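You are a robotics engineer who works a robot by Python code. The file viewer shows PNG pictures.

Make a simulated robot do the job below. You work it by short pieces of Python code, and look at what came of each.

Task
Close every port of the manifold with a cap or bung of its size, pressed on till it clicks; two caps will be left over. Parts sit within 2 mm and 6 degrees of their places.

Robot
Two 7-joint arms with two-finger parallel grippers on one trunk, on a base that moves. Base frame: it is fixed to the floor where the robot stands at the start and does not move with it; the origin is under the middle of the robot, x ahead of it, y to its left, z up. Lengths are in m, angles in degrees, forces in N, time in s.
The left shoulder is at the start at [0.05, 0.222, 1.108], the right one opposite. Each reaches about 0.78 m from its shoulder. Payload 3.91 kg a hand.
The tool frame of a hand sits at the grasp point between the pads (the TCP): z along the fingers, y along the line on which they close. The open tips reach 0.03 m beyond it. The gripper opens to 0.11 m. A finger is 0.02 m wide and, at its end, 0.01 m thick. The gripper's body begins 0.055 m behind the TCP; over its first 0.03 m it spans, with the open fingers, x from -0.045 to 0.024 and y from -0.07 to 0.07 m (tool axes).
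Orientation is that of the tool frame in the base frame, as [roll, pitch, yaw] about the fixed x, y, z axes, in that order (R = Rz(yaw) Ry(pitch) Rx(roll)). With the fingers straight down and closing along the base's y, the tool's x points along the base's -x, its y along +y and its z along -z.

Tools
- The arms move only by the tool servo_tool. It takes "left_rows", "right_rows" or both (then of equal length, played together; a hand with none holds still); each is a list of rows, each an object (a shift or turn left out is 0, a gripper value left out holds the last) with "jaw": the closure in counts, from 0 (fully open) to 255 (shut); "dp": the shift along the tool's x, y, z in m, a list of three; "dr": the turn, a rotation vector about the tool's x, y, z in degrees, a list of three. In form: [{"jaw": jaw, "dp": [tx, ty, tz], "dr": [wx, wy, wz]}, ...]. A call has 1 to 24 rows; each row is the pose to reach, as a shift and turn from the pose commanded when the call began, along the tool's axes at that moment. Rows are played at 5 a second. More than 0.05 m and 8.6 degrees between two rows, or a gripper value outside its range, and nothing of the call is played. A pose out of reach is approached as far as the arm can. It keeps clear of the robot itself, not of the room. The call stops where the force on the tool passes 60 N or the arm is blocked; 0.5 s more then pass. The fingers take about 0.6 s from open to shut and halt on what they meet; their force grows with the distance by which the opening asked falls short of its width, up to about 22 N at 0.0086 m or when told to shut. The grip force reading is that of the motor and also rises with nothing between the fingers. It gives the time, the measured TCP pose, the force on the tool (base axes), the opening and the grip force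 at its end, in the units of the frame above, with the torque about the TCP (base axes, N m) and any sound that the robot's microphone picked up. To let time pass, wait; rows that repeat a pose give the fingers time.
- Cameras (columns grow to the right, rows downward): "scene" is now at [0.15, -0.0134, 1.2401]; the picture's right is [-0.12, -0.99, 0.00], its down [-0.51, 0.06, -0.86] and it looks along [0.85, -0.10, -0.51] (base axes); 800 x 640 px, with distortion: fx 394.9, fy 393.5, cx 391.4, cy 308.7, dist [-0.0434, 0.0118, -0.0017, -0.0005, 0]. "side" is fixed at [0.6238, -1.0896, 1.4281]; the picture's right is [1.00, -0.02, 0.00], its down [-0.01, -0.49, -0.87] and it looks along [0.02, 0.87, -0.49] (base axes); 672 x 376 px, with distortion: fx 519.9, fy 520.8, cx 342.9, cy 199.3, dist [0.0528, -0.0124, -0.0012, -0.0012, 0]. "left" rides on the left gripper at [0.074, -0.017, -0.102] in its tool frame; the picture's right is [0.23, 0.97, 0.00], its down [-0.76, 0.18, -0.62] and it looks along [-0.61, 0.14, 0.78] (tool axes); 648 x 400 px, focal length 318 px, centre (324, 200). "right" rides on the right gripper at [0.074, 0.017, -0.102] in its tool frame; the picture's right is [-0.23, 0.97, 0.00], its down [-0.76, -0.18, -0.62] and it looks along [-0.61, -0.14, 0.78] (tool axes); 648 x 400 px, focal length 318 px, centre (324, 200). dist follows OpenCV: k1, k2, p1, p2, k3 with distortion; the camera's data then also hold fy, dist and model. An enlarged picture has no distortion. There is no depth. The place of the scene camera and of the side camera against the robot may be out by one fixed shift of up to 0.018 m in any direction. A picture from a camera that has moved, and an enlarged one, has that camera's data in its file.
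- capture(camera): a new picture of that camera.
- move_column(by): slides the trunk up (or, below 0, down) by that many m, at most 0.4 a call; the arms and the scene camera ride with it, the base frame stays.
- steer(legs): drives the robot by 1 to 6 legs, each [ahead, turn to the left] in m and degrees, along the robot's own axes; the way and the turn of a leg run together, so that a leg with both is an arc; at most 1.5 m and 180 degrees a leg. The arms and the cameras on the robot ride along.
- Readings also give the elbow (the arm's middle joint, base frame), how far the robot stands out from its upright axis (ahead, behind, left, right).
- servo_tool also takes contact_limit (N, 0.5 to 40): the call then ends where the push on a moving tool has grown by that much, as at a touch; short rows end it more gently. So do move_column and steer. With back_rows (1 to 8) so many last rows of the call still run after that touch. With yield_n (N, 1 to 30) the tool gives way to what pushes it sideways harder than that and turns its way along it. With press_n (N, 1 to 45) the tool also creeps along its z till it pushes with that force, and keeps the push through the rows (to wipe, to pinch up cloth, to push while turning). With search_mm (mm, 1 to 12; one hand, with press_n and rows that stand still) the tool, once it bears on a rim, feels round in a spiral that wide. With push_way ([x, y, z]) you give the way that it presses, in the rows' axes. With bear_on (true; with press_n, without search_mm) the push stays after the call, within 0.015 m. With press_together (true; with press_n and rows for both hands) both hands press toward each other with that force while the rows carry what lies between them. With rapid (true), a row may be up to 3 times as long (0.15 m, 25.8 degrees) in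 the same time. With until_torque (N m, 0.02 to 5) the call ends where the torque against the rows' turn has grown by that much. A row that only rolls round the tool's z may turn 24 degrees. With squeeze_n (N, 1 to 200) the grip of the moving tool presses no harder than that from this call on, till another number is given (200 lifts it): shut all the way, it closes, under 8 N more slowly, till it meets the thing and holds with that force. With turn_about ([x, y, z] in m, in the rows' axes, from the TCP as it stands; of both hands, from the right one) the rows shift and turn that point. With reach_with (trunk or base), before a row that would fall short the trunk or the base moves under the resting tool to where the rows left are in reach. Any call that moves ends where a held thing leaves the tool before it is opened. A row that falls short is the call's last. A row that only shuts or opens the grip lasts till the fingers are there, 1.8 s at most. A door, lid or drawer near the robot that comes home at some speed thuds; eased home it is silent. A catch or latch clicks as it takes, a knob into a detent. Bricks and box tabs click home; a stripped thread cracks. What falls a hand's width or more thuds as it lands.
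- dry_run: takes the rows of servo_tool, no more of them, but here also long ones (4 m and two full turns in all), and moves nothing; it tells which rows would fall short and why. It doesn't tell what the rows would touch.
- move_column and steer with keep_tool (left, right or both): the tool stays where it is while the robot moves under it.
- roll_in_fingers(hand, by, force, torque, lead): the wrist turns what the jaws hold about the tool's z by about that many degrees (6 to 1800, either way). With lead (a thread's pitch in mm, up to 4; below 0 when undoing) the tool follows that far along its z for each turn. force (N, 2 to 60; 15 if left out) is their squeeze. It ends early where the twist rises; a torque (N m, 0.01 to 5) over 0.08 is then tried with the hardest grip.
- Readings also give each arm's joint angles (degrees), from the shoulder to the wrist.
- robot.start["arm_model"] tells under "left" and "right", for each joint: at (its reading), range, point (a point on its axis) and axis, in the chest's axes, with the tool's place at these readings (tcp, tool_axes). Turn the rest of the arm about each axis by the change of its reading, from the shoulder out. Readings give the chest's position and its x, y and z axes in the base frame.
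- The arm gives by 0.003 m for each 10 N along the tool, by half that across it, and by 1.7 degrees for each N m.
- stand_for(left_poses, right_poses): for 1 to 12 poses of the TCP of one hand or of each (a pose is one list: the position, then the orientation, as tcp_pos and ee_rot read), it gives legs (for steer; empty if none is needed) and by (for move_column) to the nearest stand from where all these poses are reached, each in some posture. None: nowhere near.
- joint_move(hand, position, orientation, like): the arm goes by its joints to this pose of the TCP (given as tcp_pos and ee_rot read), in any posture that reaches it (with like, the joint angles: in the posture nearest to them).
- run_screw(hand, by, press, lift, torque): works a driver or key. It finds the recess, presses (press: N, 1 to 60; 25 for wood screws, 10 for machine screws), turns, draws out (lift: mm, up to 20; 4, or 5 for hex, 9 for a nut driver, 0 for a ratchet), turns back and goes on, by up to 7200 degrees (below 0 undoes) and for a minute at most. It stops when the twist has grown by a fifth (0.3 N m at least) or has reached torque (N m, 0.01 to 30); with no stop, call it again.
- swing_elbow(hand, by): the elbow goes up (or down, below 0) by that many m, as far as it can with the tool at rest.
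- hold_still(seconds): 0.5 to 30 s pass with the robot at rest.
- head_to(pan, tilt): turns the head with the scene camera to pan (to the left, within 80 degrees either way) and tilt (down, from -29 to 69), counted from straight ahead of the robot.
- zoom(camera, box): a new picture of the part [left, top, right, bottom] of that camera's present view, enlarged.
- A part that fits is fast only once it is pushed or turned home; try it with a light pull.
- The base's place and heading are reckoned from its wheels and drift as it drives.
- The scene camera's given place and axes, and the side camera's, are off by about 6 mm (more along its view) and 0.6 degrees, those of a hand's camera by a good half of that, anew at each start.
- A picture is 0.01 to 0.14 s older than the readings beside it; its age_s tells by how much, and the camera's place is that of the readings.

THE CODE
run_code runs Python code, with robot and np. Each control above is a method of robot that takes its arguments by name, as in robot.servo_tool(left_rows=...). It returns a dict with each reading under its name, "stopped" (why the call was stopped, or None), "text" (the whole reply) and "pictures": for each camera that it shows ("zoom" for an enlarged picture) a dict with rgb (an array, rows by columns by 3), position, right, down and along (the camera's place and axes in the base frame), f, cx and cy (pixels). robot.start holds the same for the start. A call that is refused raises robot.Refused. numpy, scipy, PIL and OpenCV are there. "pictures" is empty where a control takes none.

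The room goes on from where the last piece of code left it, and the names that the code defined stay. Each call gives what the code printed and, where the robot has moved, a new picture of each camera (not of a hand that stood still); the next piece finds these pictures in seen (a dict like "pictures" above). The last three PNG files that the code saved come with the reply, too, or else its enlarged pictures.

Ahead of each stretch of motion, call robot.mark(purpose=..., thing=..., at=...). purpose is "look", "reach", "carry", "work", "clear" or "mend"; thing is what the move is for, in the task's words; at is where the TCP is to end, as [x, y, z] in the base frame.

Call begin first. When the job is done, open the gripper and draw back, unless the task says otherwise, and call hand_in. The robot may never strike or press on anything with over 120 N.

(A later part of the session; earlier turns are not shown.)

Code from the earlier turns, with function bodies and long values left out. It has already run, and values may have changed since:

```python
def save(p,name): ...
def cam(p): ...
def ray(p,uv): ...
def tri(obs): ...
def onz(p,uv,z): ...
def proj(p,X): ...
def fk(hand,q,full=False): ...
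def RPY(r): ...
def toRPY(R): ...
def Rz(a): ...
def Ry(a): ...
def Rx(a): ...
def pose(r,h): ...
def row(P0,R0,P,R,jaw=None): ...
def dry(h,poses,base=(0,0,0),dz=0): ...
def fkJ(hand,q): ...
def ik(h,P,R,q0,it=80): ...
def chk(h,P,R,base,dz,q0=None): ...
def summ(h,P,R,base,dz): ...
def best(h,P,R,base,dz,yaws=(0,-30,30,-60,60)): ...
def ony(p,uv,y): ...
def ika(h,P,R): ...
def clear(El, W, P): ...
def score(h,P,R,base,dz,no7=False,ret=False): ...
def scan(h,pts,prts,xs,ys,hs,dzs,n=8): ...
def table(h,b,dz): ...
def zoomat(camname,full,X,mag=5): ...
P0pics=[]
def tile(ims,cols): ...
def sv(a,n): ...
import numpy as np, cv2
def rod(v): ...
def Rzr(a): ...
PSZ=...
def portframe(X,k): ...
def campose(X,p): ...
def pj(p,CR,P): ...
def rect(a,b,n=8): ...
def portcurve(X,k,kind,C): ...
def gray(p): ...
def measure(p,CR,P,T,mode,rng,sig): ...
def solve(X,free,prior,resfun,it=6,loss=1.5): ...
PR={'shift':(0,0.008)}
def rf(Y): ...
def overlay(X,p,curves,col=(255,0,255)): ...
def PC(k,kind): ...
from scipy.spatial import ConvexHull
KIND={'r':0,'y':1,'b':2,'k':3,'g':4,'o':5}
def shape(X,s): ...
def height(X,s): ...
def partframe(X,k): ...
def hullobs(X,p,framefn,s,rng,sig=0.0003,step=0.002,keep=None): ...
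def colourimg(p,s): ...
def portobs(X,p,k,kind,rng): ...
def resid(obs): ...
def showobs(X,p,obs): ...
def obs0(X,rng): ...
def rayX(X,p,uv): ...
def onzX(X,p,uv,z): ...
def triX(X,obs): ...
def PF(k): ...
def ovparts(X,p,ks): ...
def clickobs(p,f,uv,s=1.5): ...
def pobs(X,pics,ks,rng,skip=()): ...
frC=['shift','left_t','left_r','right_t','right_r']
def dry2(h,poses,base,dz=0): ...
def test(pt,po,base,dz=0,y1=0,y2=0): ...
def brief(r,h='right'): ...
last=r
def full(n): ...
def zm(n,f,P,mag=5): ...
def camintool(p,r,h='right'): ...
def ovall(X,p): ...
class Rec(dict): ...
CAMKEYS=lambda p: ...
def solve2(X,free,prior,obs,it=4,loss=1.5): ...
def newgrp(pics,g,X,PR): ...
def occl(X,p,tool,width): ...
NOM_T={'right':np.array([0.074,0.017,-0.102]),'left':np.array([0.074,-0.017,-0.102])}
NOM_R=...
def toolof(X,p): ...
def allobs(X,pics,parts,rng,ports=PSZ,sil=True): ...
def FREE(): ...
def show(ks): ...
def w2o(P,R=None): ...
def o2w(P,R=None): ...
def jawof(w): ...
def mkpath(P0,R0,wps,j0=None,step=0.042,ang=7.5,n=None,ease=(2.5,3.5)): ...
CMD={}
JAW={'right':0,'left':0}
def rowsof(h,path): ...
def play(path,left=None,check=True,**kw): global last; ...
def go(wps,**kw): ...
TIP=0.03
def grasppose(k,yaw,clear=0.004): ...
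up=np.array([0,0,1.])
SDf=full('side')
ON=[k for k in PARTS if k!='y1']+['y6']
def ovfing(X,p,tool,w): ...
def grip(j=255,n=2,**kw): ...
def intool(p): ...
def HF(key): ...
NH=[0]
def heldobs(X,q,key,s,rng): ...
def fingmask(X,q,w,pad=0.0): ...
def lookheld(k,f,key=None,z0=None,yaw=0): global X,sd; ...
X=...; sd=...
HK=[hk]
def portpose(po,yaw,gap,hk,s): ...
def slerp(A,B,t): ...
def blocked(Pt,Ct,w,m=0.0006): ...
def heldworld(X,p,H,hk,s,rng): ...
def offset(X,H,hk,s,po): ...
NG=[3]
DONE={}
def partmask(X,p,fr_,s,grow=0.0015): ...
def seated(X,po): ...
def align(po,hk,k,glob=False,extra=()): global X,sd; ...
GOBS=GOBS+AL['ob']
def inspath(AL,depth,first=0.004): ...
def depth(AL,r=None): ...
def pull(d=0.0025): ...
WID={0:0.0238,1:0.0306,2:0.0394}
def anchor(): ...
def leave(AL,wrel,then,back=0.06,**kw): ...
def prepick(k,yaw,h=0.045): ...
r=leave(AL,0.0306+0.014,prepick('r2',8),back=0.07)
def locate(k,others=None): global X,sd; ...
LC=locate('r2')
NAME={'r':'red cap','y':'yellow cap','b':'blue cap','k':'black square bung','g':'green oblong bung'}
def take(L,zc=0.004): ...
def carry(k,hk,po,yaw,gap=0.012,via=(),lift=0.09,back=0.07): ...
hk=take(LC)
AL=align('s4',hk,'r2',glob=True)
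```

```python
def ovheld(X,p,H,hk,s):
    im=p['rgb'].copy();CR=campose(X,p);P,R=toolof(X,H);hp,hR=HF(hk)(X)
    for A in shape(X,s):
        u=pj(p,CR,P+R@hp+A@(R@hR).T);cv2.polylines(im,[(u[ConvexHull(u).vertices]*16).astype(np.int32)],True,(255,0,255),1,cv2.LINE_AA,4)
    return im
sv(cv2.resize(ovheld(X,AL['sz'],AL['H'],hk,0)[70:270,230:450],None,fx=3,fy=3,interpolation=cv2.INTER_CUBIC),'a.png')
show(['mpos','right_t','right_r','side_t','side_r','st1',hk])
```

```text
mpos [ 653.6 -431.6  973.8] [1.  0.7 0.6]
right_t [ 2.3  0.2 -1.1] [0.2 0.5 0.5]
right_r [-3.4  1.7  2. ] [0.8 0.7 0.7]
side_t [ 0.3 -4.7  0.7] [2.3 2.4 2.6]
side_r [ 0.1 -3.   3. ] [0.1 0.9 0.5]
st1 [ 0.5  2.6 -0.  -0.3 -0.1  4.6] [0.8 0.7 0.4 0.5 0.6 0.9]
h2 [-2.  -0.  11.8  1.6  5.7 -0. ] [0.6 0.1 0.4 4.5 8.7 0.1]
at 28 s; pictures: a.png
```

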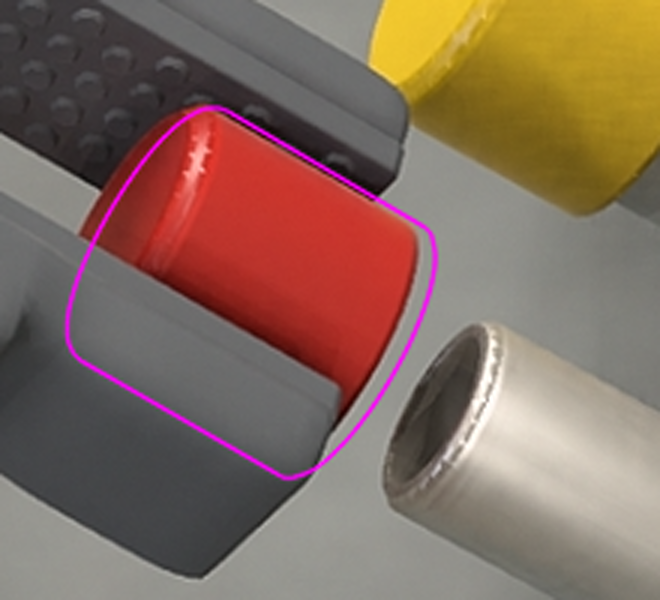

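```python
X['hs']=np.zeros(5);PR['hs']=(0,0.02);frC.append('hs')
def heldobs(X,q,key,s,rng):
    b=hullobs(X,q,HF(key),s,rng,sig=0.0002,step=0.001,keep=(lambda Lp,Pw,C:Lp[:,2]>-0.0125) if s in(3,4) else None)
    return scaled(b,key,s) if b else None
def scaled(b,key,s):
    f0=b['f'];b=dict(b);b.pop('dep',None)
    def f(Y,c):
        c0=Y[key][:3]+[0,0,0.011 if s<3 else 0.006];return c0+(f0(Y,c)-c0)*(1+Y['hs'][s])
    b['f']=f;return b
GOBS=[scaled(b,'h1',1) if b['p'].get('st')=='none' else b for b in GOBS]
def align(po,hk,k,glob=True,extra=()):
    global X,sd
    s=KIND[k[0]];NG[0]+=1;g='b%d'%NG[0];H=full('right');newgrp([H],g,X,PR);T=toolof(X,H);w=last['right_gripper_width']
    CR=campose(X,H);Hm=occl(X,H,T,w);hp,hR=HF(hk)(X);cand=[]
    for q in PSZ:
        c,Rp=portframe(X,q);u,v=pj(H,CR,c)[0]
        if (c-CR[0])@CR[1][2]>0.05 and 15<u<633 and 10<v<390 and not Hm[int(v),int(u)] and q!=po and (CR[0]-c)@Rp[:,2]>0.2*np.linalg.norm(CR[0]-c): cand.append((np.linalg.norm(c-CR[0]),q))
    Z=[];use=[po]+[q for d,q in sorted(cand)[:7]]
    for q in use:
        c,Rp=portframe(X,q);p=zm('right',H,c-Rp[:,2]*0.006,2.4 if (c-CR[0])@CR[1][2]<0.14 else 3.2);p['grp']=g
        p['mask']=occl(X,p,T,w)|partmask(X,p,(T[0]+T[1]@hp,T[1]@hR),s)
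        for d in DONE:
            if d!=q and (q not in DONE or np.linalg.norm(portframe(X,d)[0]-CR[0])<np.linalg.norm(c-CR[0])): p['mask']|=partmask(X,p,seated(X,d),PSZ[d])
        Z.append(p)
    z=zm('right',H,T[0]+T[1]@(X[hk][:3]+[0,0,0.011]),2.6 if s in(2,4) else 3.2);hq=intool(z);hq['mask']=fingmask(X,hq,w)
    cpos=T[0]+T[1]@[0,0,0.03];sz=zm('side',SDf,cpos,6);sc=zm('scene',full('scene'),cpos,6)
    for i,rng in enumerate((0.003,0.003,0.0015,0.0008)):
        ob=[]
        for p,q in zip(Z,use):
            if q in DONE:
                if 'd_'+q in X:
                    b=hullobs(X,p,DF(q),PSZ[q],rng,step=0.003,keep=(lambda Lp,Pw,C:Lp[:,2]>-0.011) if q[0]=='q' else None)
                    if b: b['s']*=3
                    ob.append(b)
                continue
            ob.append(portobs(X,p,q,'rim',rng))
            if q[0]!='q' and rng<0.002: ob.append(portobs(X,p,q,'sil',rng))
        ob.append(heldobs(X,hq,hk,s,min(rng,0.002)));bs=None
        if i>0: bs=heldworld(X,sz,H,hk,s,rng);ob.append(bs)
        ob=[o for o in ob if o]
        if glob and i>1: X,sd,r_=solve2(X,FREE()+HK+([hk] if hk not in HK else []),PR,GOBS+ob,it=3)
        else: X,sd,r_=solve2(X,['pic'+g,hk]+(['hs'] if glob and i>0 else []),PR,ob,loss=3 if i<2 else 1.5)
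    r_=resid(ob)(X);o,an=offset(X,H,hk,s,po);ns=len(bs['tg']) if bs else 0
    print('align',po,use[1:],'n',len(r_),'side',ns,'med %.2f'%np.median(np.abs(r_)),'offset mm',np.round(o*1000,2),'tilt/yaw',np.round(an,1),'pic',np.round(X['pic'+g]*1000,1),'h',np.round(X[hk][:3]*1000,2),'hs',np.round(X['hs']*100,1))
    sv(tile([showobs(X,hq,ob),overlay(X,dict(sz,rgb=ovheld(X,sz,H,hk,s)),[PC(po,'rim')],(0,255,0))],2),'a.png')
    return dict(H=H,ob=ob,Z=Z,sz=sz,sc=sc,o=o,an=an,po=po,hk=hk,s=s,k=k,ns=ns,n_=len(r_),med=np.median(np.abs(r_)))
def DF(q):
    def f(Y):
        c,Rp=portframe(Y,q);d=Y['d_'+q];return c+Rp@(d[:3]+[0,0,0.003 if q[0]!='q' else 0.012]),Rp@rod(d[3:])
    return f
PR[hk][1][2]=0.001
AL=align('s4',hk,'r2')
show(['tz','right_t','right_r','h1'])
```

```text
align s4 ['s3', 's2', 's5', 's6'] n 207 side 45 med 0.30 offset mm [ 0.68 -0.06 10.47] tilt/yaw [  1.    0.  -11.9] pic [-0.3  0.3  0.9  0.1  0.8  0.1] h [-1.28  0.11 10.91] hs [-1.3 -0.5  0.   0.   0. ]
tz [849.5] [0.7]
right_t [ 2.1 -0.1 -0.7] [0.2 0.6 0.6]
right_r [-3.4  1.6  1.7] [0.8 0.8 0.7]
h1 [-2.2 -0.1 12.   3.1  7.2 -0. ] [0.6 0.1 0.6 3.3 6.5 0.1]
at 28 s; pictures: a.png
```

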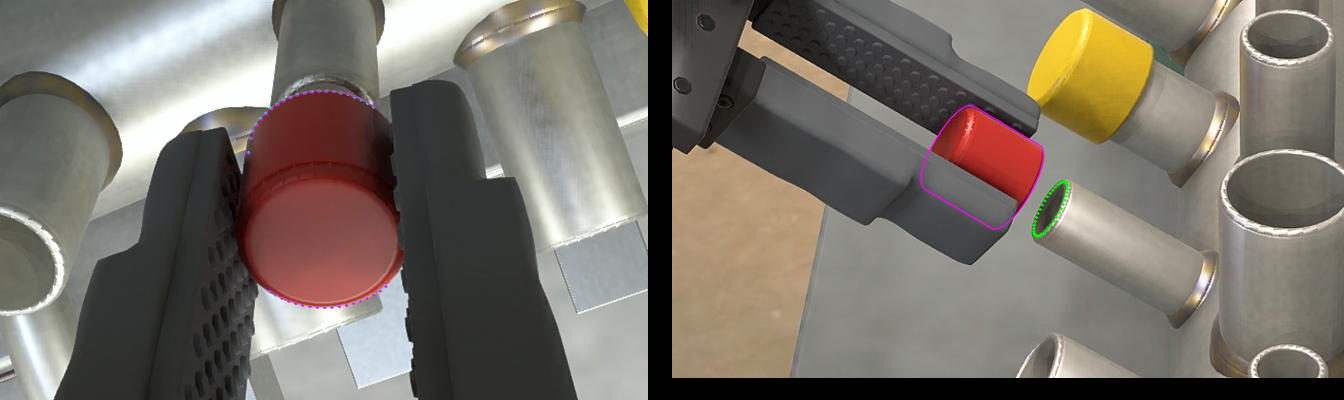

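```python
def insert(AL,limit=12,keepobs=True):
    global GOBS
    s=AL['s'];full_=0.019 if s<3 else 0.013;po=AL['po']
    if keepobs: GOBS=GOBS+AL['ob'];HK.append(AL['hk'])
    pa=inspath(AL,full_+0.007)
    robot.mark(purpose='work',thing=NAME[AL['k'][0]]+' onto its port',at=[float(v) for v in AL['P0']-AL['n']*full_])
    r=play(pa,contact_limit=limit);d=depth(AL)
    if r['stopped']:
        F=-np.array(r['right_wrist_force'])@(-AL['n'])
        CMD['right']=[AL['P0']-AL['n']*(d[0]/1000),AL['R'].copy()]
    print('depth',d,'heard',r.get('heard'))
    if 'snap' not in str(r.get('heard')) or d[0]<full_*1000-3: raise RuntimeError('no snap')
    r=pull(0.003);F=pose(r,'right')[1].T@r['right_wrist_force'];d2=depth(AL);print('pull',np.round(F[2],1),d2)
    if F[2]<2 or d2[0]<d[0]-2: raise RuntimeError('pull')
    DONE[po]=AL['k'];X['d_'+po]=np.zeros(6);PR['d_'+po]=(0,np.array([.001,.001,.001,.02,.02,1e-4 if s<3 else .03]))
X['d_s3']=np.zeros(6);PR['d_s3']=(0,np.array([.001,.001,.001,.02,.02,1e-4]))
insert(AL)
def nextpick(k,yaw,back=0.07,via=()):
    robot.mark(purpose='reach',thing=NAME[k[0]],at=[float(v) for v in w2o(grasppose(k,yaw)[0])])
    return leave(AL,WID[AL['s']]+0.014,list(via)+prepick(k,yaw),back=back)
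nextpick('y2',5)
LC=locate('y2')
```

```text
right t=30.3 n=8 stop=stopped in row 8 (right hand): the force on the tool changed by as much as was asked; the commanded pose now lies on the row's line, as far along as the tool got err mm [-6.3 -0.5  2.5] deg [-0.  -0.1 -0. ] F [ 4.1 -0.2 -5.4] T [ 0.08 -0.07 -0.03] w 0.0224 grip 21.7 q [ 105  122 -117  104 -119   26 -147] {"right joints allow a turn about the tool's z of": [350.0, -90.0], 'heard': 'snap', 'stopped in row 8 (right hand)': "the force on the tool changed by as much as was asked; the commanded pose now lies on the row's line, as far along as the tool got"}
depth [19.5  1.4 -1. ] heard snap
right t=30.7 n=2 stop=None err mm [ 1.4 -0.8 -3. ] deg [-0.   0.1 -0.1] F [ 4.6 -0.   1.4] T [ 0.01 -0.06 -0.02] w 0.0224 grip 21.9 q [ 105  122 -116  104 -119   26 -147] {"right joints allow a turn about the tool's z of": [350.0, -90.0]}
pull 1.4 [19.5  1.3 -1. ]
Traceback (most recent call last):
  File "code35", line 17, in <module>
    insert(AL)
    ~~~~~~^^^^
  File "code35", line 14, in insert
    if F[2]<2 or d2[0]<d[0]-2: raise RuntimeError('pull')
                               ^^^^^^^^^^^^^^^^^^^^^^^^^^
RuntimeError: pull
at 31 s; pictures: scene, right, side
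```

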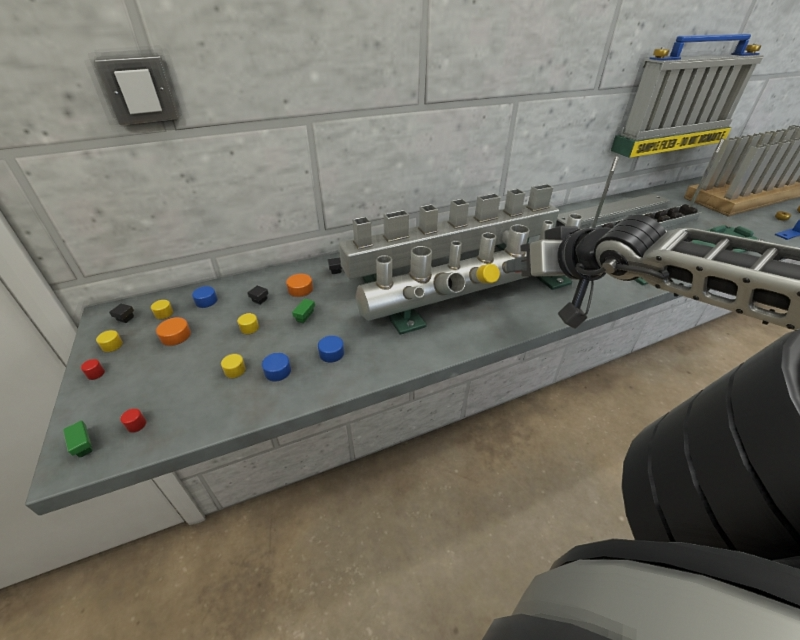

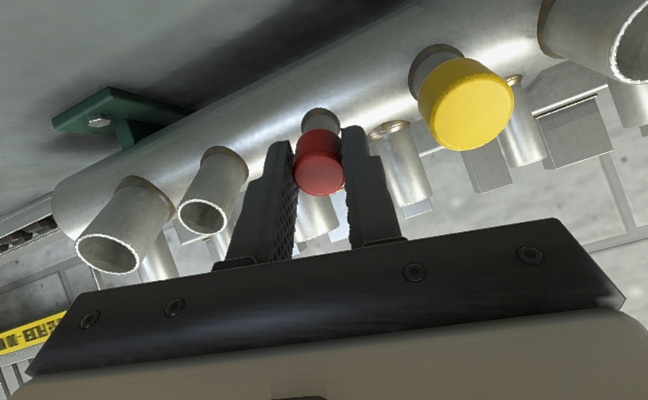

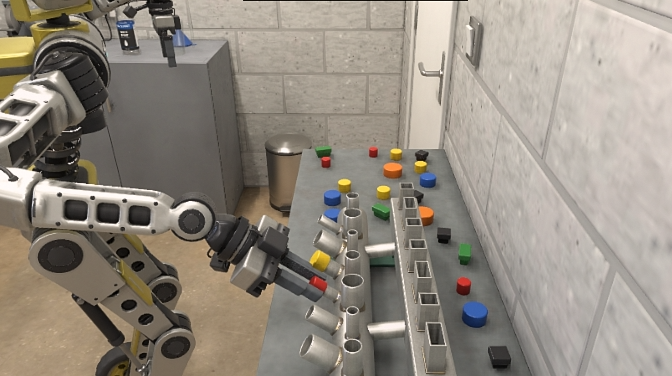

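```python
def Ftool(r=None):
    r=r or last;return pose(r,'right')[1].T@r['right_wrist_force']
def check(AL,d0):
    po=AL['po'];s=AL['s'];F=Ftool();r=pull(float(np.clip((5.5-F[2])*0.0004,0.001,0.007)));F=Ftool();d2=depth(AL);print('pull',np.round(F[2],1),d2)
    if F[2]<2 or d2[0]<d0-2: raise RuntimeError('pull')
    DONE[po]=AL['k'];X['d_'+po]=np.zeros(6);PR['d_'+po]=(0,np.array([.001,.001,.001,.02,.02,1e-4 if s<3 else .03]))
def insert(AL,limit=12,keepobs=True):
    global GOBS
    s=AL['s'];full_=0.019 if s<3 else 0.013;po=AL['po']
    if keepobs: GOBS=GOBS+AL['ob'];HK.append(AL['hk'])
    pa=inspath(AL,full_+0.007)
    robot.mark(purpose='work',thing=NAME[AL['k'][0]]+' onto its port',at=[float(v) for v in AL['P0']-AL['n']*full_])
    r=play(pa,contact_limit=limit);d=depth(AL)
    if r['stopped']: CMD['right']=[AL['P0']-AL['n']*(d[0]/1000-Ftool()[2]*0.0003),AL['R'].copy()]
    print('depth',d,'heard',r.get('heard'))
    if 'snap' not in str(r.get('heard')) or d[0]<full_*1000-3: raise RuntimeError('no snap')
    check(AL,d[0])
_play0=play
def play(path,left=None,check=True,**kw):
    import io,contextlib,re
    b=io.StringIO()
    with contextlib.redirect_stdout(b): r=_play0(path,left,check,**kw)
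    for l in b.getvalue().splitlines():
        l=l[:l.index(' {')];l=re.sub(r'stopped in row (\d+) \(right hand\): the force on the tool changed.*?got',r'contact(row \1)',l);print(l,r.get('heard',''))
    return r
def nextpick(k,yaw,back=0.07,via=()):
    robot.mark(purpose='reach',thing=NAME[k[0]],at=[float(v) for v in w2o(grasppose(k,yaw)[0])])
    return leave(AL,WID[AL['s']]+0.014,list(via)+prepick(k,yaw),back=back)
check(AL,19.5)
nextpick('y2',5)
LC=locate('y2')
```

```text
right t=31.2 n=2 stop=None err mm [ 2.9 -0.9 -3.9] deg [ 0.1  0.3 -0. ] F [8.3 0.9 4.3] T [ 0.04  0.01 -0.09] w 0.0224 grip 22.4 q [ 105  122 -116  104 -118   26 -147] 
pull 4.3 [19.5  1.1 -1. ]
right t=36.2 n=18 stop=None err mm [ 1.5 -0.4  0.2] deg [-0.1 -0.   0.3] F [ 0.1 -0.3  0.3] T [ 0.01  0.   -0.01] w 0.0482 grip 0.1 q [  88   31  -98   62  -87   82 -132] 
locate y2 with ['b1', 'b3', 'g2'] n 53 med 0.22 moved mm [-0.2  0.  -0. ] pic [-1.3  0.1  0.2 -0.7  1.7  1.3] hand-cmd [ 1.3 -0.5 -0.2]
at 36 s; pictures: scene, right, side, a.png
```

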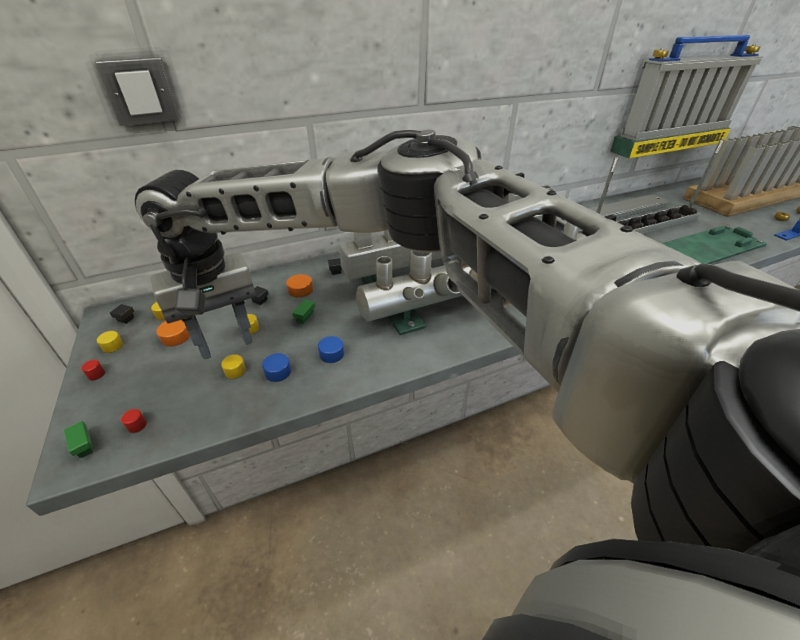

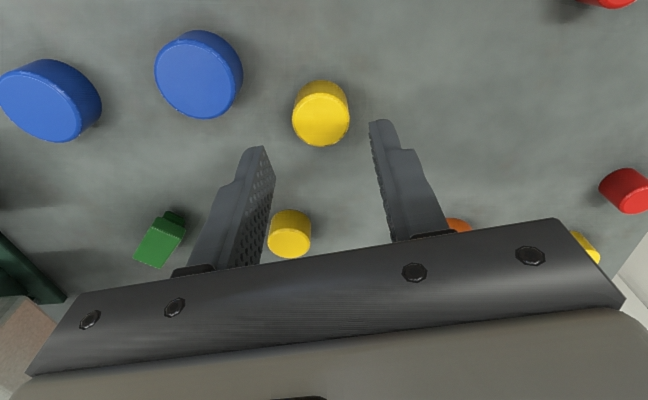

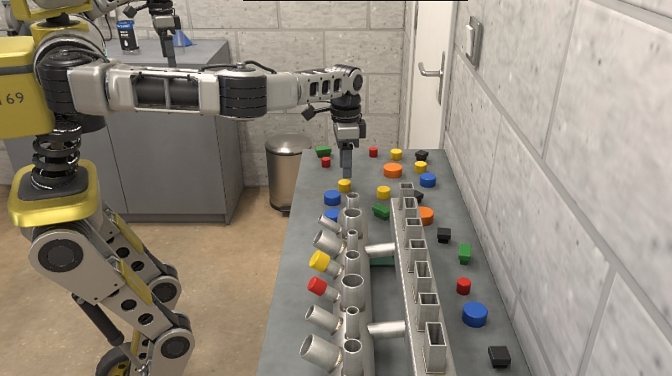

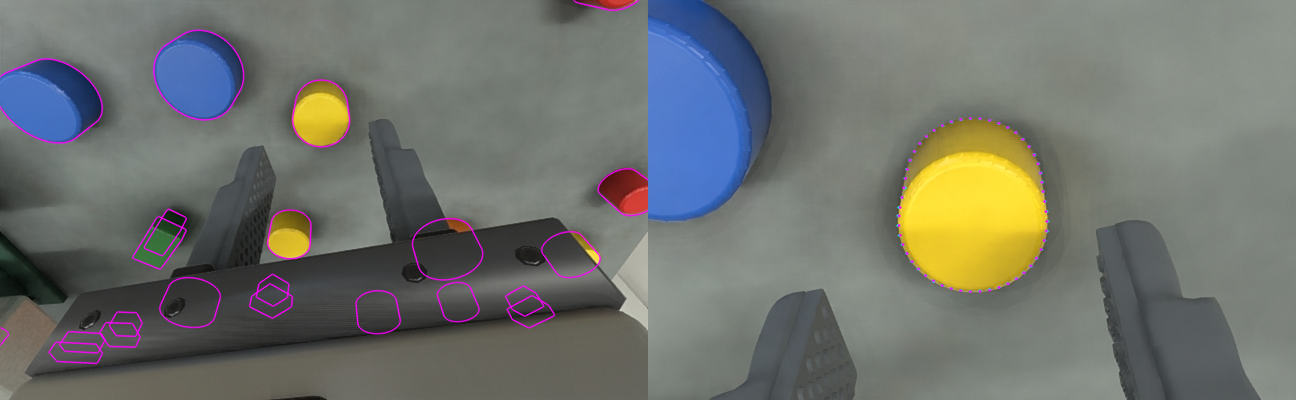

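```python
T=LC['T'];Fs=full('scene')
c0=T[0]+T[1]@[0.04,0,-0.1];ha=zm('side',SDf,c0,5);hb_=zm('scene',Fs,c0,4)
def boxpts(lo,hi,step=0.008):
    g=[np.linspace(l,h,max(2,int(np.ceil((h-l)/step))+1)) for l,h in zip(lo,hi)];A=np.array(np.meshgrid(*g,indexing='ij')).reshape(3,-1).T
    return A[(np.isclose(A,lo)|np.isclose(A,hi)).any(1)]
def cylpts(r,z0,z1,step=0.01):
    t=np.linspace(0,2*np.pi,24,endpoint=False);return np.vstack([np.c_[r*np.cos(t),r*np.sin(t),0*t+z] for z in np.linspace(z0,z1,max(2,int(abs(z1-z0)/step)+1))])
HANDS={'rail':boxpts((-.024,-.06,-.07),(.024,.06,-.055)),'body':boxpts((-.024,-.056,-.102),(.024,.056,-.07)),'box':boxpts((-.045,-.017,-.104),(-.024,.017,-.066)),'wrist':cylpts(0.034,-.102,-.225),
'cam':NOM_T['right']+boxpts((-.016,-.014,-.028),(.016,.014,-.002),0.005)@NOM_R['right']}
def ovhand(p,T):
    im=p['rgb'].copy();CR=campose(X,p)
    for A in HANDS.values():
        u=pj(p,CR,T[0]+A@T[1].T);cv2.polylines(im,[(u[ConvexHull(u).vertices]*16).astype(np.int32)],True,(255,0,255),1,cv2.LINE_AA,4)
    return im
sv(cv2.resize(ovhand(ha,T),None,fx=1.5,fy=1.5),'a.png');sv(ovhand(hb_,T),'b.png')
w1=zm('side',SDf,(0.9,-0.3,0.87),3);sv(w1['rgb'],'c.png')
```

```text
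at 36 s; pictures: a.png, b.png, c.png
```

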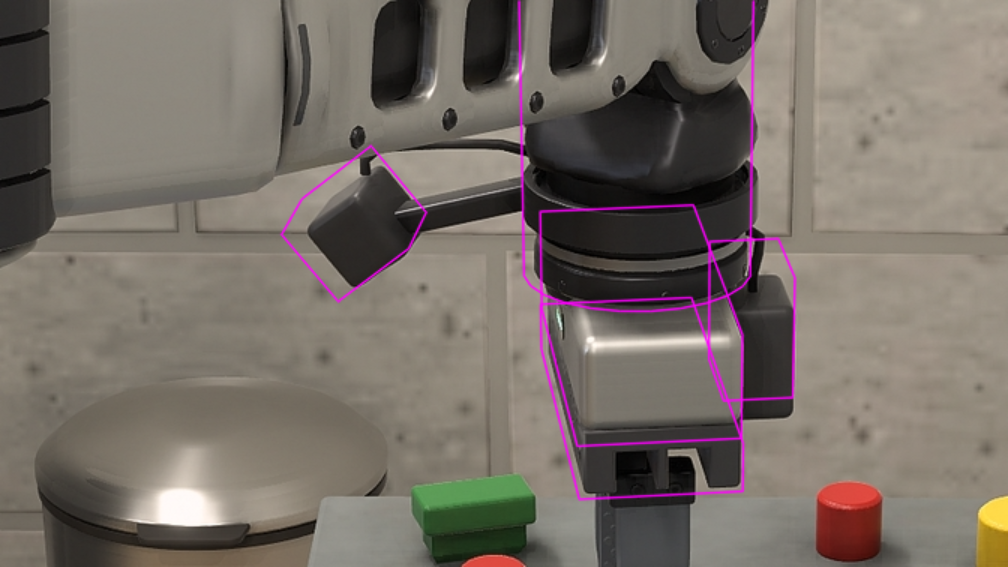

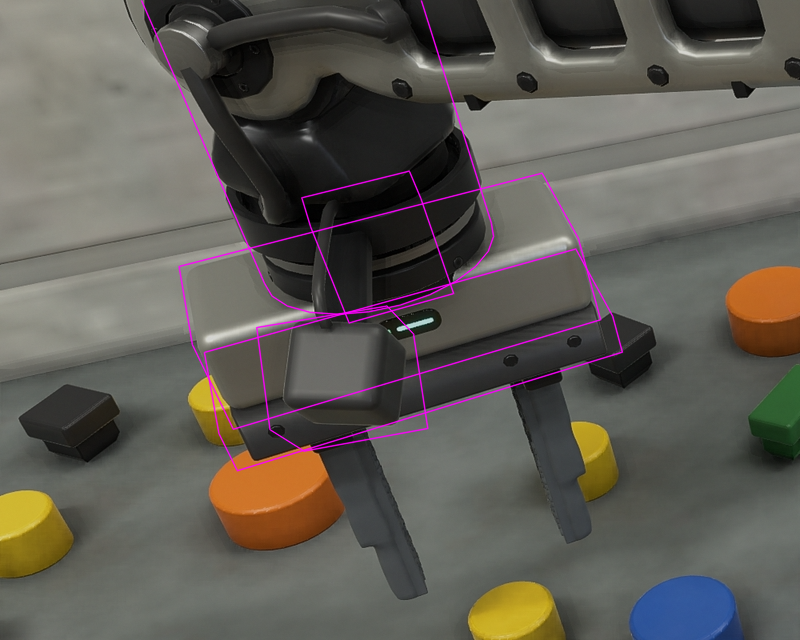

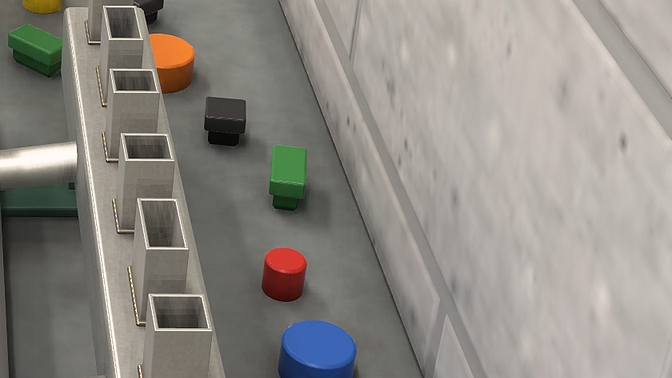

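```python
HANDS['box']=boxpts((-.045,-.017,-.104),(-.024,.017,-.059));HANDS['wrist']=cylpts(0.037,-.102,-.225);HANDS['cam']=NOM_T['right']+boxpts((-.014,-.0125,-.025),(.014,.0125,-.001),0.005)@NOM_R['right']
HANDS['stalk']=boxpts((.03,-.002,-.122),(.075,.022,-.108))
def toM(P): return (P-X['mpos'])@Rzr(X['myaw'][0])
print([toM(onzX(X,w1,uv,X['tz'][0])) for uv in[(279,0),(350,186),(423,378)]])
print('tube top corners',[toM(onzX(X,P0pics[4],uv,X['mpos'][2]+0.0209-0.042)) for uv in[(232,177),(358,175)]])
print('port foot',toM(ony(P0pics[7],(292,376),-0.645)),toM(portframe(X,'q7')[0]))
def sdbox(P,c,R,h):
    q=np.abs((P-c)@R)-h;return np.linalg.norm(np.maximum(q,0),axis=1)+np.minimum(q.max(1),0)
def sdcyl(P,c,R,r,z0,z1):
    L=(P-c)@R;q=np.c_[np.hypot(L[:,0],L[:,1])-r,np.abs(L[:,2]-(z0+z1)/2)-abs(z1-z0)/2];return np.linalg.norm(np.maximum(q,0),axis=1)+np.minimum(q.max(1),0)
WALL=0.262
def envdist(P,skip=()):
    D={};M=Rzr(X['myaw'][0]);Pm=toM(P);tz=X['tz'][0]
    D['wall']=WALL-Pm[:,0];D['table']=sdbox(P,X['mpos']*[1,1,0]+M@[0.068,-0.3,0]+[0,0,tz-0.015],M,np.array([0.2,0.99,0.015]))
    D['tube']=sdcyl(P,X['mpos']+M@[0,0,-0.075],M@Rx(90),0.03,-0.24,0.24);D['sqtube']=sdbox(P,X['mpos']+M@[0.1,0,-0.045],M,np.array([0.026,0.235,0.026]))
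    for q,s in PSZ.items():
        if q in skip: continue
        c,R=portframe(X,q);dn=q in DONE
        if s<3: D[q]=sdcyl(P,c,R,X['rad'][s]+0.003*dn,-0.05,0.003*dn)
        else:
            h=np.array([.0135,.0135,0]) if s==3 else np.array([.011,.021,0]);h[2]=0.025+0.006*dn;D[q]=sdbox(P,c+R@[0,0,-0.025+0.006*dn],R,h)
    for k in ON:
        if k in skip: continue
        c,R=partframe(X,k);s=KIND[k[0]]
        D[k]=sdcyl(P,c,R,X['crad'][min(s,3)],-0.022,0) if s not in(3,4) else sdbox(P,c-[0,0,0.0125],R,np.array([.0135,.0135,.0125]) if s==3 else np.array([.011,.021,.0125]))
    return D
def handpts(w,held=None):
    H=dict(HANDS)
    H['fing']=np.vstack([A*[1,g,1] for g in(1,-1) for A in(boxpts((-.01,w/2,0),(.01,w/2+.0115,.03),0.005),boxpts((-.011,w/2,-.055),(.011,w/2+.018,.002),0.007))])
    if held:
        hk,s=held;hp,hR=HF(hk)(X);H['part']=hp+np.vstack(shape(X,s))[::3]@hR.T
    return H
def clearance(path,P0R0=None,held=None,skip=(),w=None,tabletips=True,sub=3):
    "smallest gaps along a path given in the odometry frame"
    pts=[(*(P0R0 or CMD['right']),JAW['right'])]+list(path);best={}
    for i in range(len(pts)-1):
        for t in np.linspace(0,1,sub+1)[1:]:
            P,R=o2w(pts[i][0]*(1-t)+pts[i+1][0]*t,slerp(pts[i][1],pts[i+1][1],t));j=pts[i+1][2]
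            H=handpts(w if w else 0.11*(1-(JAW['right'] if j is None else j)/255),held);names=np.concatenate([[n]*len(A) for n,A in H.items()])
            for e,d in envdist(P+np.vstack(list(H.values()))@R.T,skip).items():
                m=d.argmin()
                if e not in best or d[m]<best[e][0]: best[e]=(d[m],str(names[m]),i+1)
    return sorted([(round(v[0]*1000),e,v[1],v[2]) for e,v in best.items()])[:5]
def plan(wps,j=None,nmax=24,**pk):
    j=JAW['right'] if j is None else j;W=[(*w2o(P,R),jj,b) for P,R,jj,b in wps];path=mkpath(*CMD['right'],W,j,**pk)
    if len(path)>nmax: path=mkpath(*CMD['right'],W,j,n=nmax,ease=(1.5,2.5))
    return path
def carry(k,hk,po,yaw,gap=0.012,via=(),lift=0.09,back=0.07,minc=8,dry=False,liftdir=None,**pk):
    s=KIND[k[0]];Pp,Rp=portpose(po,yaw,gap,hk,s);nn=portframe(X,po)[1][:,2];P,R=o2w(*CMD['right'])
    first=[(P+(up if liftdir is None else liftdir)*lift,R,None,lift-0.03)] if lift else []
    via=[(a,slerp(R,Rp,b) if np.isscalar(b) else b,c,d) for a,b,c,d in via]
    path=plan(first+via+[(Pp+nn*back,Rp,None,back*0.7),(Pp,Rp,None,0)],**pk)
    cl=clearance(path[2:],path[1][:2],(hk,s),w=WID[s]);print('carry clearance',cl,len(path))
    if dry: print(robot.dry_run(right_rows=rowsof('right',path))['text']);return path
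    if cl[0][0]<minc: raise RuntimeError('too close')
    robot.mark(purpose='carry',thing=NAME[k[0]],at=[float(v) for v in w2o(Pp-nn*(gap+(0.019 if s<3 else 0.013)))])
    r=play(path);anchor()
    if abs(r['right_gripper_width']-WID[s])>0.003: raise RuntimeError('lost')
def leave(AL,wrel,then,back=0.06,minc=5,**kw):
    P,R=CMD['right'];j=jawof(wrel);Pw,Rw=o2w(P,R)
    then=[(a,slerp(Rw,then[-1][1],b) if np.isscalar(b) else b,c,d) for a,b,c,d in then]
    path=[(P,R,j)]+plan([(Pw-Rw[:,2]*back,Rw,None,back-0.028)]+then,j,23,**kw)
    cl=clearance(path);print('leave clearance',cl,len(path))
    if cl[0][0]<minc-2 or min(c[0] for c in cl if c[1]!=AL['po'])<minc: raise RuntimeError('too close')
    r=play(path);anchor();return r
hk=take(LC)
VIA=lambda t:[(np.array([0.52,-0.22,1.02]),t,None,0.15)]
carry('y2',hk,'s5',-32,via=VIA(0.5))
AL=align('s5',hk,'y2')
```

```text
[array([ 0.2592,  0.4214, -0.1239]), array([ 0.2589,  0.1714, -0.1239]), array([ 0.2586, -0.008 , -0.1239])]
tube top corners [array([ 0.075 ,  0.2197, -0.0211]), array([ 0.1237,  0.2217, -0.0211])]
port foot [ 0.0813 -0.2108 -0.0291] [ 0.0998 -0.1919  0.0209]
right t=37.3 n=4 stop=None err mm [ 1.4 -0.7 -2.9] deg [-0.1 -0.   0.2] F [-0.2 -0.5 -0.6] T [-0.03 -0.   -0.02] w 0.0482 grip 0.1 q [  84   30  -98   60  -89   77 -132] 
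right t=38.1 n=1 stop=None err mm [ 1.  -0.6 -2.9] deg [-0.1 -0.1  0.2] F [-0.1  0.3  0.7] T [-0.05  0.02 -0.02] w 0.0301 grip 21.4 q [  84   30  -98   60  -89   77 -132] 
h3 [-0.3  -0.11 11.2 ] [ 0.11  0.47 -0.  ] sd [0.28 0.08 0.24] n 61 med 0.12
carry clearance [(12, 's5', 'part', 18), (25, 's6', 'fing', 18), (27, 's4', 'fing', 18), (31, 'b1', 'fing', 1), (44, 'v5', 'fing', 18)] 20
right t=42.5 n=20 stop=None err mm [ 1.6  1.1 -2.9] deg [-0.1  0.  -0. ] F [ 0.6 -0.   0.3] T [0.01 0.04 0.01] w 0.0301 grip 22.1 q [ 116  130 -112   96  -98   36 -158] 
align s5 ['s4'] n 168 side 73 med 0.12 offset mm [-0.02  0.1   9.39] tilt/yaw [  0.3   0.2 -31.9] pic [-0.1  0.1 -1.2 -0.2  0.8 -0.2] h [ 0.05 -0.04 11.62] hs [-1.3 -0.5  0.   0.   0. ]
at 43 s; pictures: scene, right, side, a.png
```

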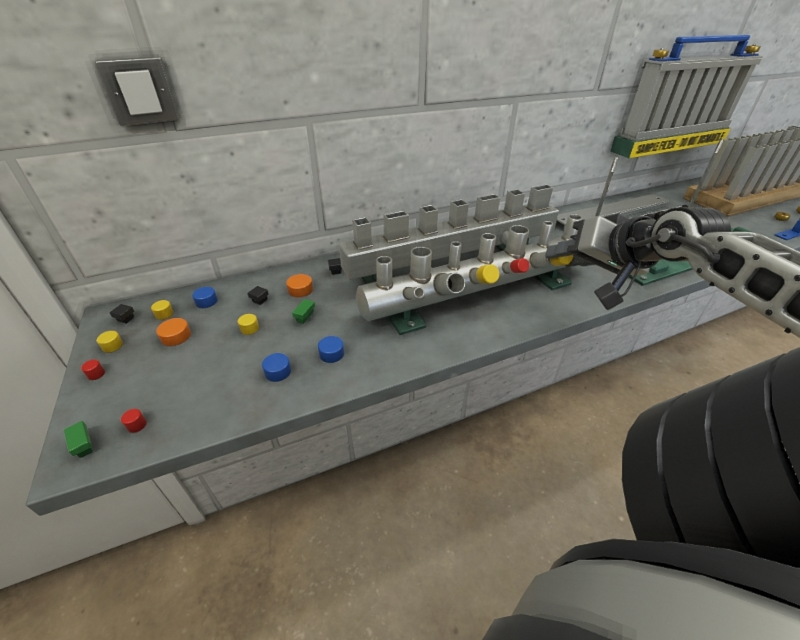

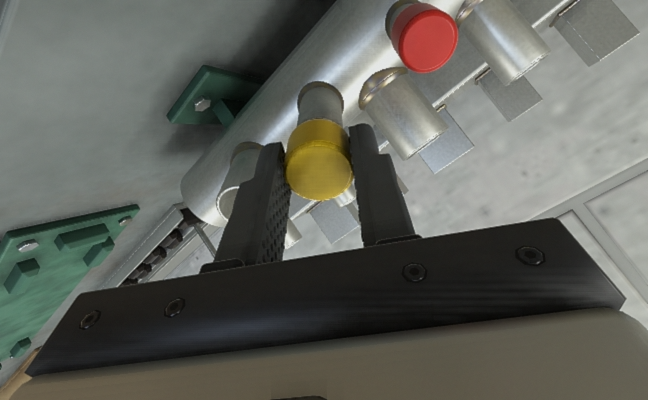

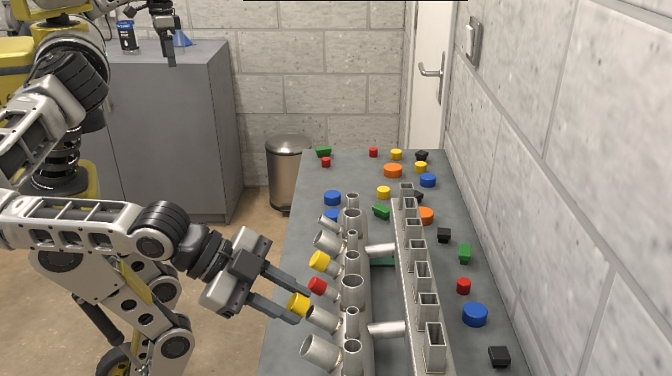

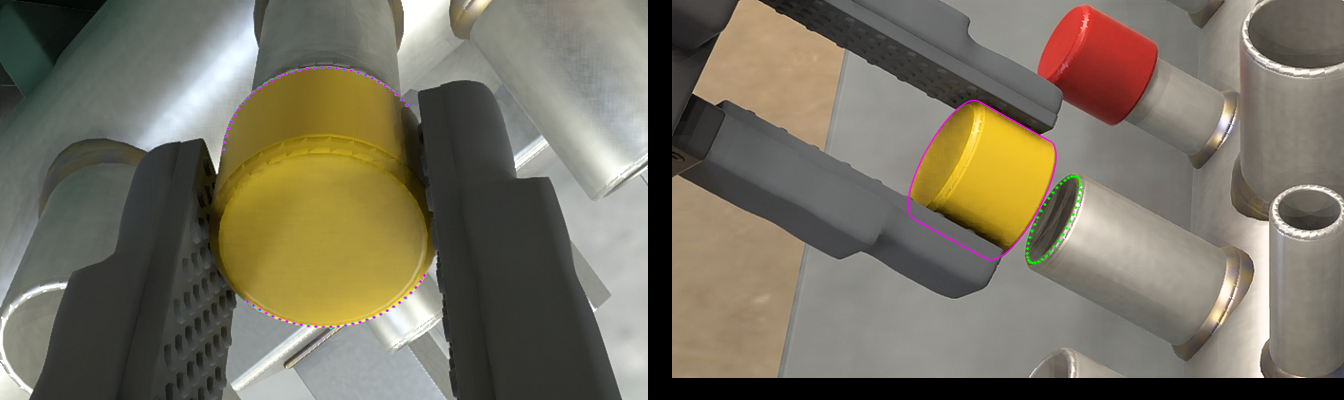

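```python
insert(AL)
nextpick('b3',-5,via=VIA(0.6))
LC=locate('b3')
```

```text
right t=44.8 n=8 stop=contact(row 8) err mm [-5.8  1.1  4.8] deg [-0. -0. -0.] F [ 3.2 -2.5 -4. ] T [-0.12 -0.1   0.06] w 0.0301 grip 21.6 q [ 119  125 -118   91  -98   33 -159] snap
depth [18.5  0.1  1. ] heard snap
right t=45.5 n=2 stop=None err mm [ 2.4  0.8 -1.1] deg [ 0.  0. -0.] F [ 1.2 -2.8  6.9] T [-0.07 -0.08  0.01] w 0.0301 grip 22.4 q [ 118  126 -117   91  -98   33 -158] 
pull 6.9 [18.5  0.   1. ]
leave clearance [(7, 's5', 'fing', 2), (16, 's6', 'fing', 1), (18, 'tube', 'fing', 17), (19, 's4', 'fing', 2), (20, 'v5', 'fing', 1)] 17
right t=50.5 n=17 stop=None err mm [ 0.8 -0.3  2.3] deg [-0.1  0.1 -0. ] F [ 0.2 -0.   0. ] T [0.02 0.02 0.02] w 0.0571 grip 0.0 q [  92   58 -101   85  -88   81 -125] 
locate b3 with ['b1'] n 66 med 0.22 moved mm [-0.2  0.2  0. ] pic [ 1.2  1.2  0.7  0.6 -0.3  0. ] hand-cmd [ 0.5 -0.8  1.3]
at 51 s; pictures: scene, right, side, a.png
```

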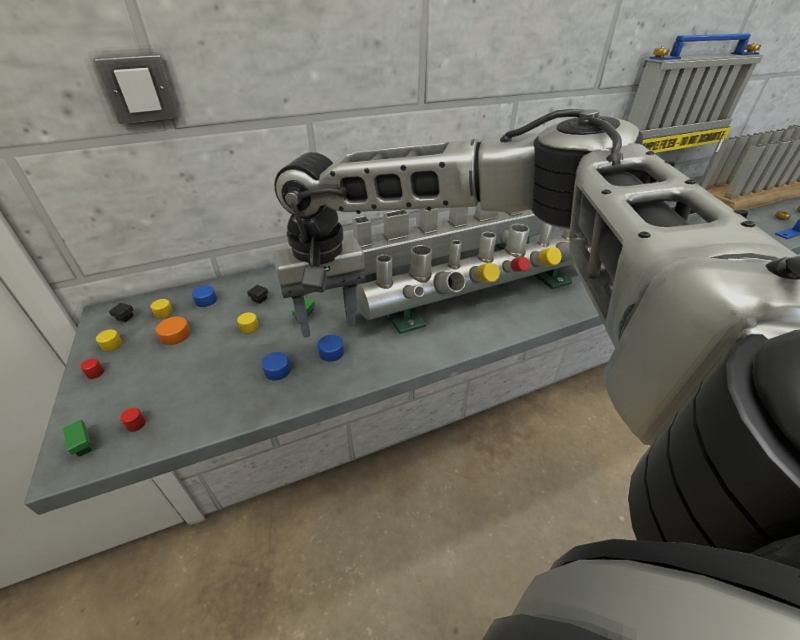

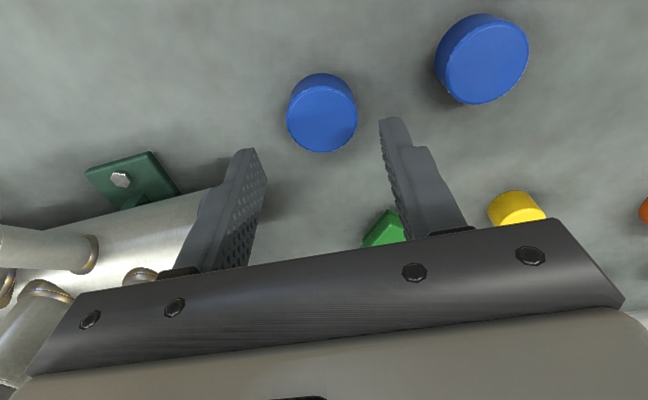

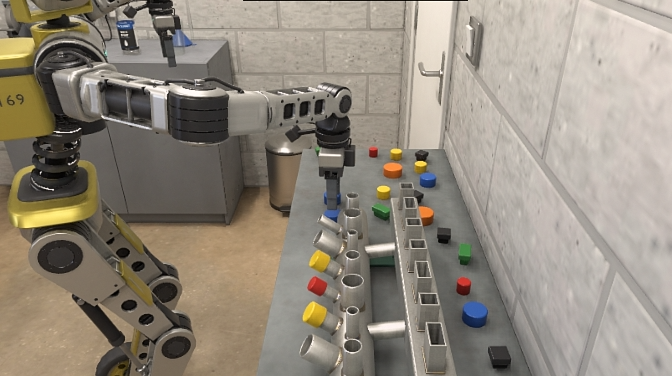

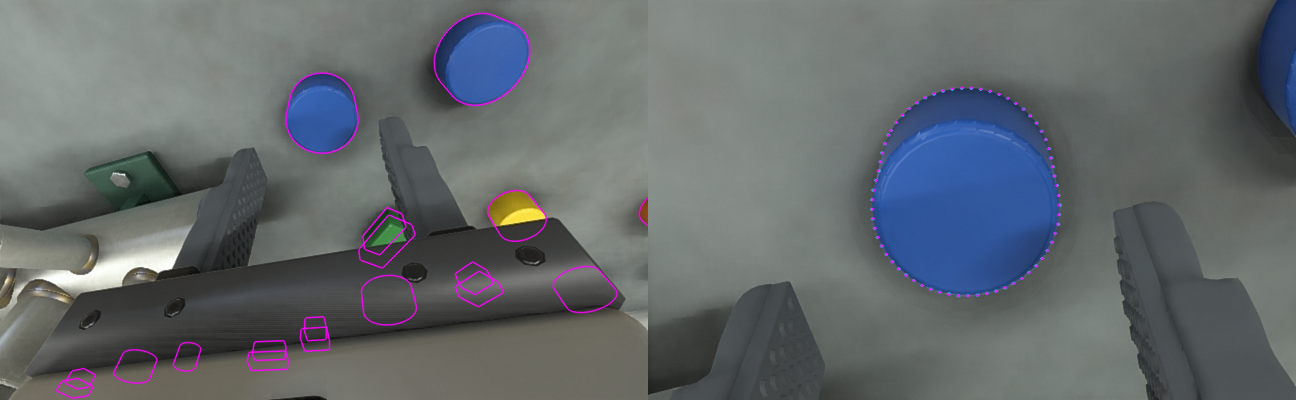

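```python
def align(po,hk,k,glob=True):
    global X,sd
    s=KIND[k[0]];NG[0]+=1;g='b%d'%NG[0];H=full('right');newgrp([H],g,X,PR);T=toolof(X,H);w=last['right_gripper_width']
    CR=campose(X,H);Hm=occl(X,H,T,w);hp,hR=HF(hk)(X);cand=[]
    for q in PSZ:
        c,Rp=portframe(X,q);u,v=pj(H,CR,c)[0];face=(CR[0]-c)@Rp[:,2]>0.2*np.linalg.norm(CR[0]-c)
        if (c-CR[0])@CR[1][2]>0.05 and 15<u<633 and 10<v<390 and not Hm[int(v),int(u)] and q!=po and (face or q[0]!='q'): cand.append((np.linalg.norm(c-CR[0])+0.1*(not face),q))
    Z=[];use=[po]+[q for d,q in sorted(cand)[:7]]
    for q in use:
        c,Rp=portframe(X,q);p=zm('right',H,c-Rp[:,2]*0.006,2.4 if (c-CR[0])@CR[1][2]<0.14 else 3.2);p['grp']=g
        p['mask']=occl(X,p,T,w)|partmask(X,p,(T[0]+T[1]@hp,T[1]@hR),s)
        for d in DONE:
            if d!=q and np.linalg.norm(portframe(X,d)[0]-CR[0])<np.linalg.norm(c-CR[0])+0.01: p['mask']|=partmask(X,p,seated(X,d),PSZ[d])
        Z.append(p)
    z=zm('right',H,T[0]+T[1]@(X[hk][:3]+[0,0,0.011]),2.6 if s in(2,4) else 3.2);hq=intool(z);hq['mask']=fingmask(X,hq,w)
    cpos=T[0]+T[1]@[0,0,0.03];sz=zm('side',SDf,cpos,6);sc=zm('scene',full('scene'),cpos,6)
    for i,rng in enumerate((0.003,0.003,0.0015,0.0008)):
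        ob=[]
        for p,q in zip(Z,use):
            if q in DONE:
                b=hullobs(X,p,DF(q),PSZ[q],rng,step=0.003,keep=(lambda Lp,Pw,C:Lp[:,2]>-0.011) if q[0]=='q' else None)
                if b: b['s']*=3
                ob.append(b);continue
            ob.append(portobs(X,p,q,'rim',rng))
            if q[0]!='q' and (rng<0.002 or q==po): ob.append(portobs(X,p,q,'sil',rng))
        ob.append(heldobs(X,hq,hk,s,min(rng,0.002)));bs=None
        if i>0: bs=heldworld(X,sz,H,hk,s,rng);ob.append(bs)
        ob=[o for o in ob if o]
        if glob and i>1: X,sd,r_=solve2(X,FREE()+HK+([hk] if hk not in HK else []),PR,GOBS+ob,it=3)
        else: X,sd,r_=solve2(X,['pic'+g,hk]+(['hs'] if glob and i>0 else []),PR,ob,loss=3 if i<2 else 1.5)
    r_=resid(ob)(X);o,an=offset(X,H,hk,s,po);ns=len(bs['tg']) if bs else 0
    print('align',po,use[1:],'n',len(r_),'side',ns,'med %.2f'%np.median(np.abs(r_)),'offset mm',np.round(o*1000,2),'tilt/yaw',np.round(an,1),'pic',np.round(X['pic'+g]*1000,1),'h',np.round(X[hk][:3]*1000,2),'hs',np.round(X['hs']*100,1))
    sv(tile([overlay(X,dict(Z[0],rgb=ovheld(X,dict(Z[0],rgb=showobs(X,Z[0],ob)),H,hk,s)),[PC(po,'rim')],(0,255,0)),overlay(X,dict(sz,rgb=ovheld(X,sz,H,hk,s)),[PC(po,'rim')],(0,255,0))],2),'a.png')
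    return dict(H=H,ob=ob,Z=Z,sz=sz,sc=sc,o=o,an=an,po=po,hk=hk,s=s,k=k,ns=ns,n_=len(r_),med=np.median(np.abs(r_)))
def take(L,zc=0.004,minc=5):
    k=L['k'];s=KIND[k[0]];T=L['T'];Pc,Rc=CMD['right']
    if L['moved']>0.002 or L['med']>0.8 or L['n']<25: raise RuntimeError('part not where expected')
    G=np.array([L['c'][0],L['c'][1],X['tz'][0]+zc+TIP]);Gc=Pc+w2o(G)-w2o(T[0])
    path=mkpath(Pc,Rc,[(Gc,Rc,None,0)],JAW['right'],step=0.022,ease=(1.5,2));cl=clearance(path,skip=(k,));cl=[c for c in cl if c[1]!='table'];print('take clearance',cl[:3])
    if cl[0][0]<minc: raise RuntimeError('too close')
    play(path);r=grip(n=1);w=r['right_gripper_width']
    if abs(w-WID[s])>0.003: raise RuntimeError('width %.4f'%w)
    NH[0]+=1;key='h%d'%NH[0];X[key]=np.array([0,0,zc+TIP-height(X,s),0,0,0]);PR[key]=(X[key].copy(),np.array([0.003,0.00015,0.001,0.005,0.015,1e-4]))
    H=full('right');hk,hb,hq,hz=lookheld(k,H,key);ON.remove(k)
    return hk
hk=take(LC)
carry('b3',hk,'s6',-48,via=[(np.array([0.52,-0.25,1.025]),0.35,None,0.12)],lift=0.1)
AL=align('s6',hk,'b3')
```

```text
take clearance [(14, 'tube', 'fing', 2), (20, 'b1', 'fing', 4), (39, 'v1', 'rail', 2)]
right t=51.7 n=4 stop=None err mm [-0.2 -0.7 -1. ] deg [-0.1  0.1 -0. ] F [0.3 0.4 0.6] T [ 0.03 -0.02 -0.02] w 0.0571 grip 0.0 q [  86   56 -102   83  -90   75 -126] 
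right t=52.7 n=1 stop=None err mm [-0.2 -0.8 -1.4] deg [ 0.2 -0.  -0.1] F [-0.2  0.4  0. ] T [-0.01  0.01  0.06] w 0.0378 grip 22.0 q [  86   56 -102   83  -90   74 -126] 
h4 [ 0.02 -0.21 10.56] [0.26 0.54 0.  ] sd [0.2  0.08 0.16] n 80 med 0.11
carry clearance [(12, 's6', 'part', 16), (26, 'tube', 'fing', 1), (27, 's5', 'fing', 16), (40, 'v1', 'rail', 1), (45, 'b1', 'fing', 1)] 18
right t=56.8 n=18 stop=None err mm [-0.1 -3.3  0.4] deg [-0.   0.1 -0.1] F [ 0.2 -0.7 -0.3] T [ 0.01 -0.01  0.02] w 0.0378 grip 21.9 q [ 126  128 -110   79  -88   45 -163] 
align s6 ['v6'] n 195 side 80 med 0.13 offset mm [ 0.85 -3.59 11.35] tilt/yaw [  0.4   0.1 -48. ] pic [-1.1  0.2  0.1 -0.2 -0.   0.8] h [-0.3  -0.2  10.95] hs [-1.3 -0.5  0.3  0.   0. ]
at 57 s; pictures: scene, right, side, a.png
```

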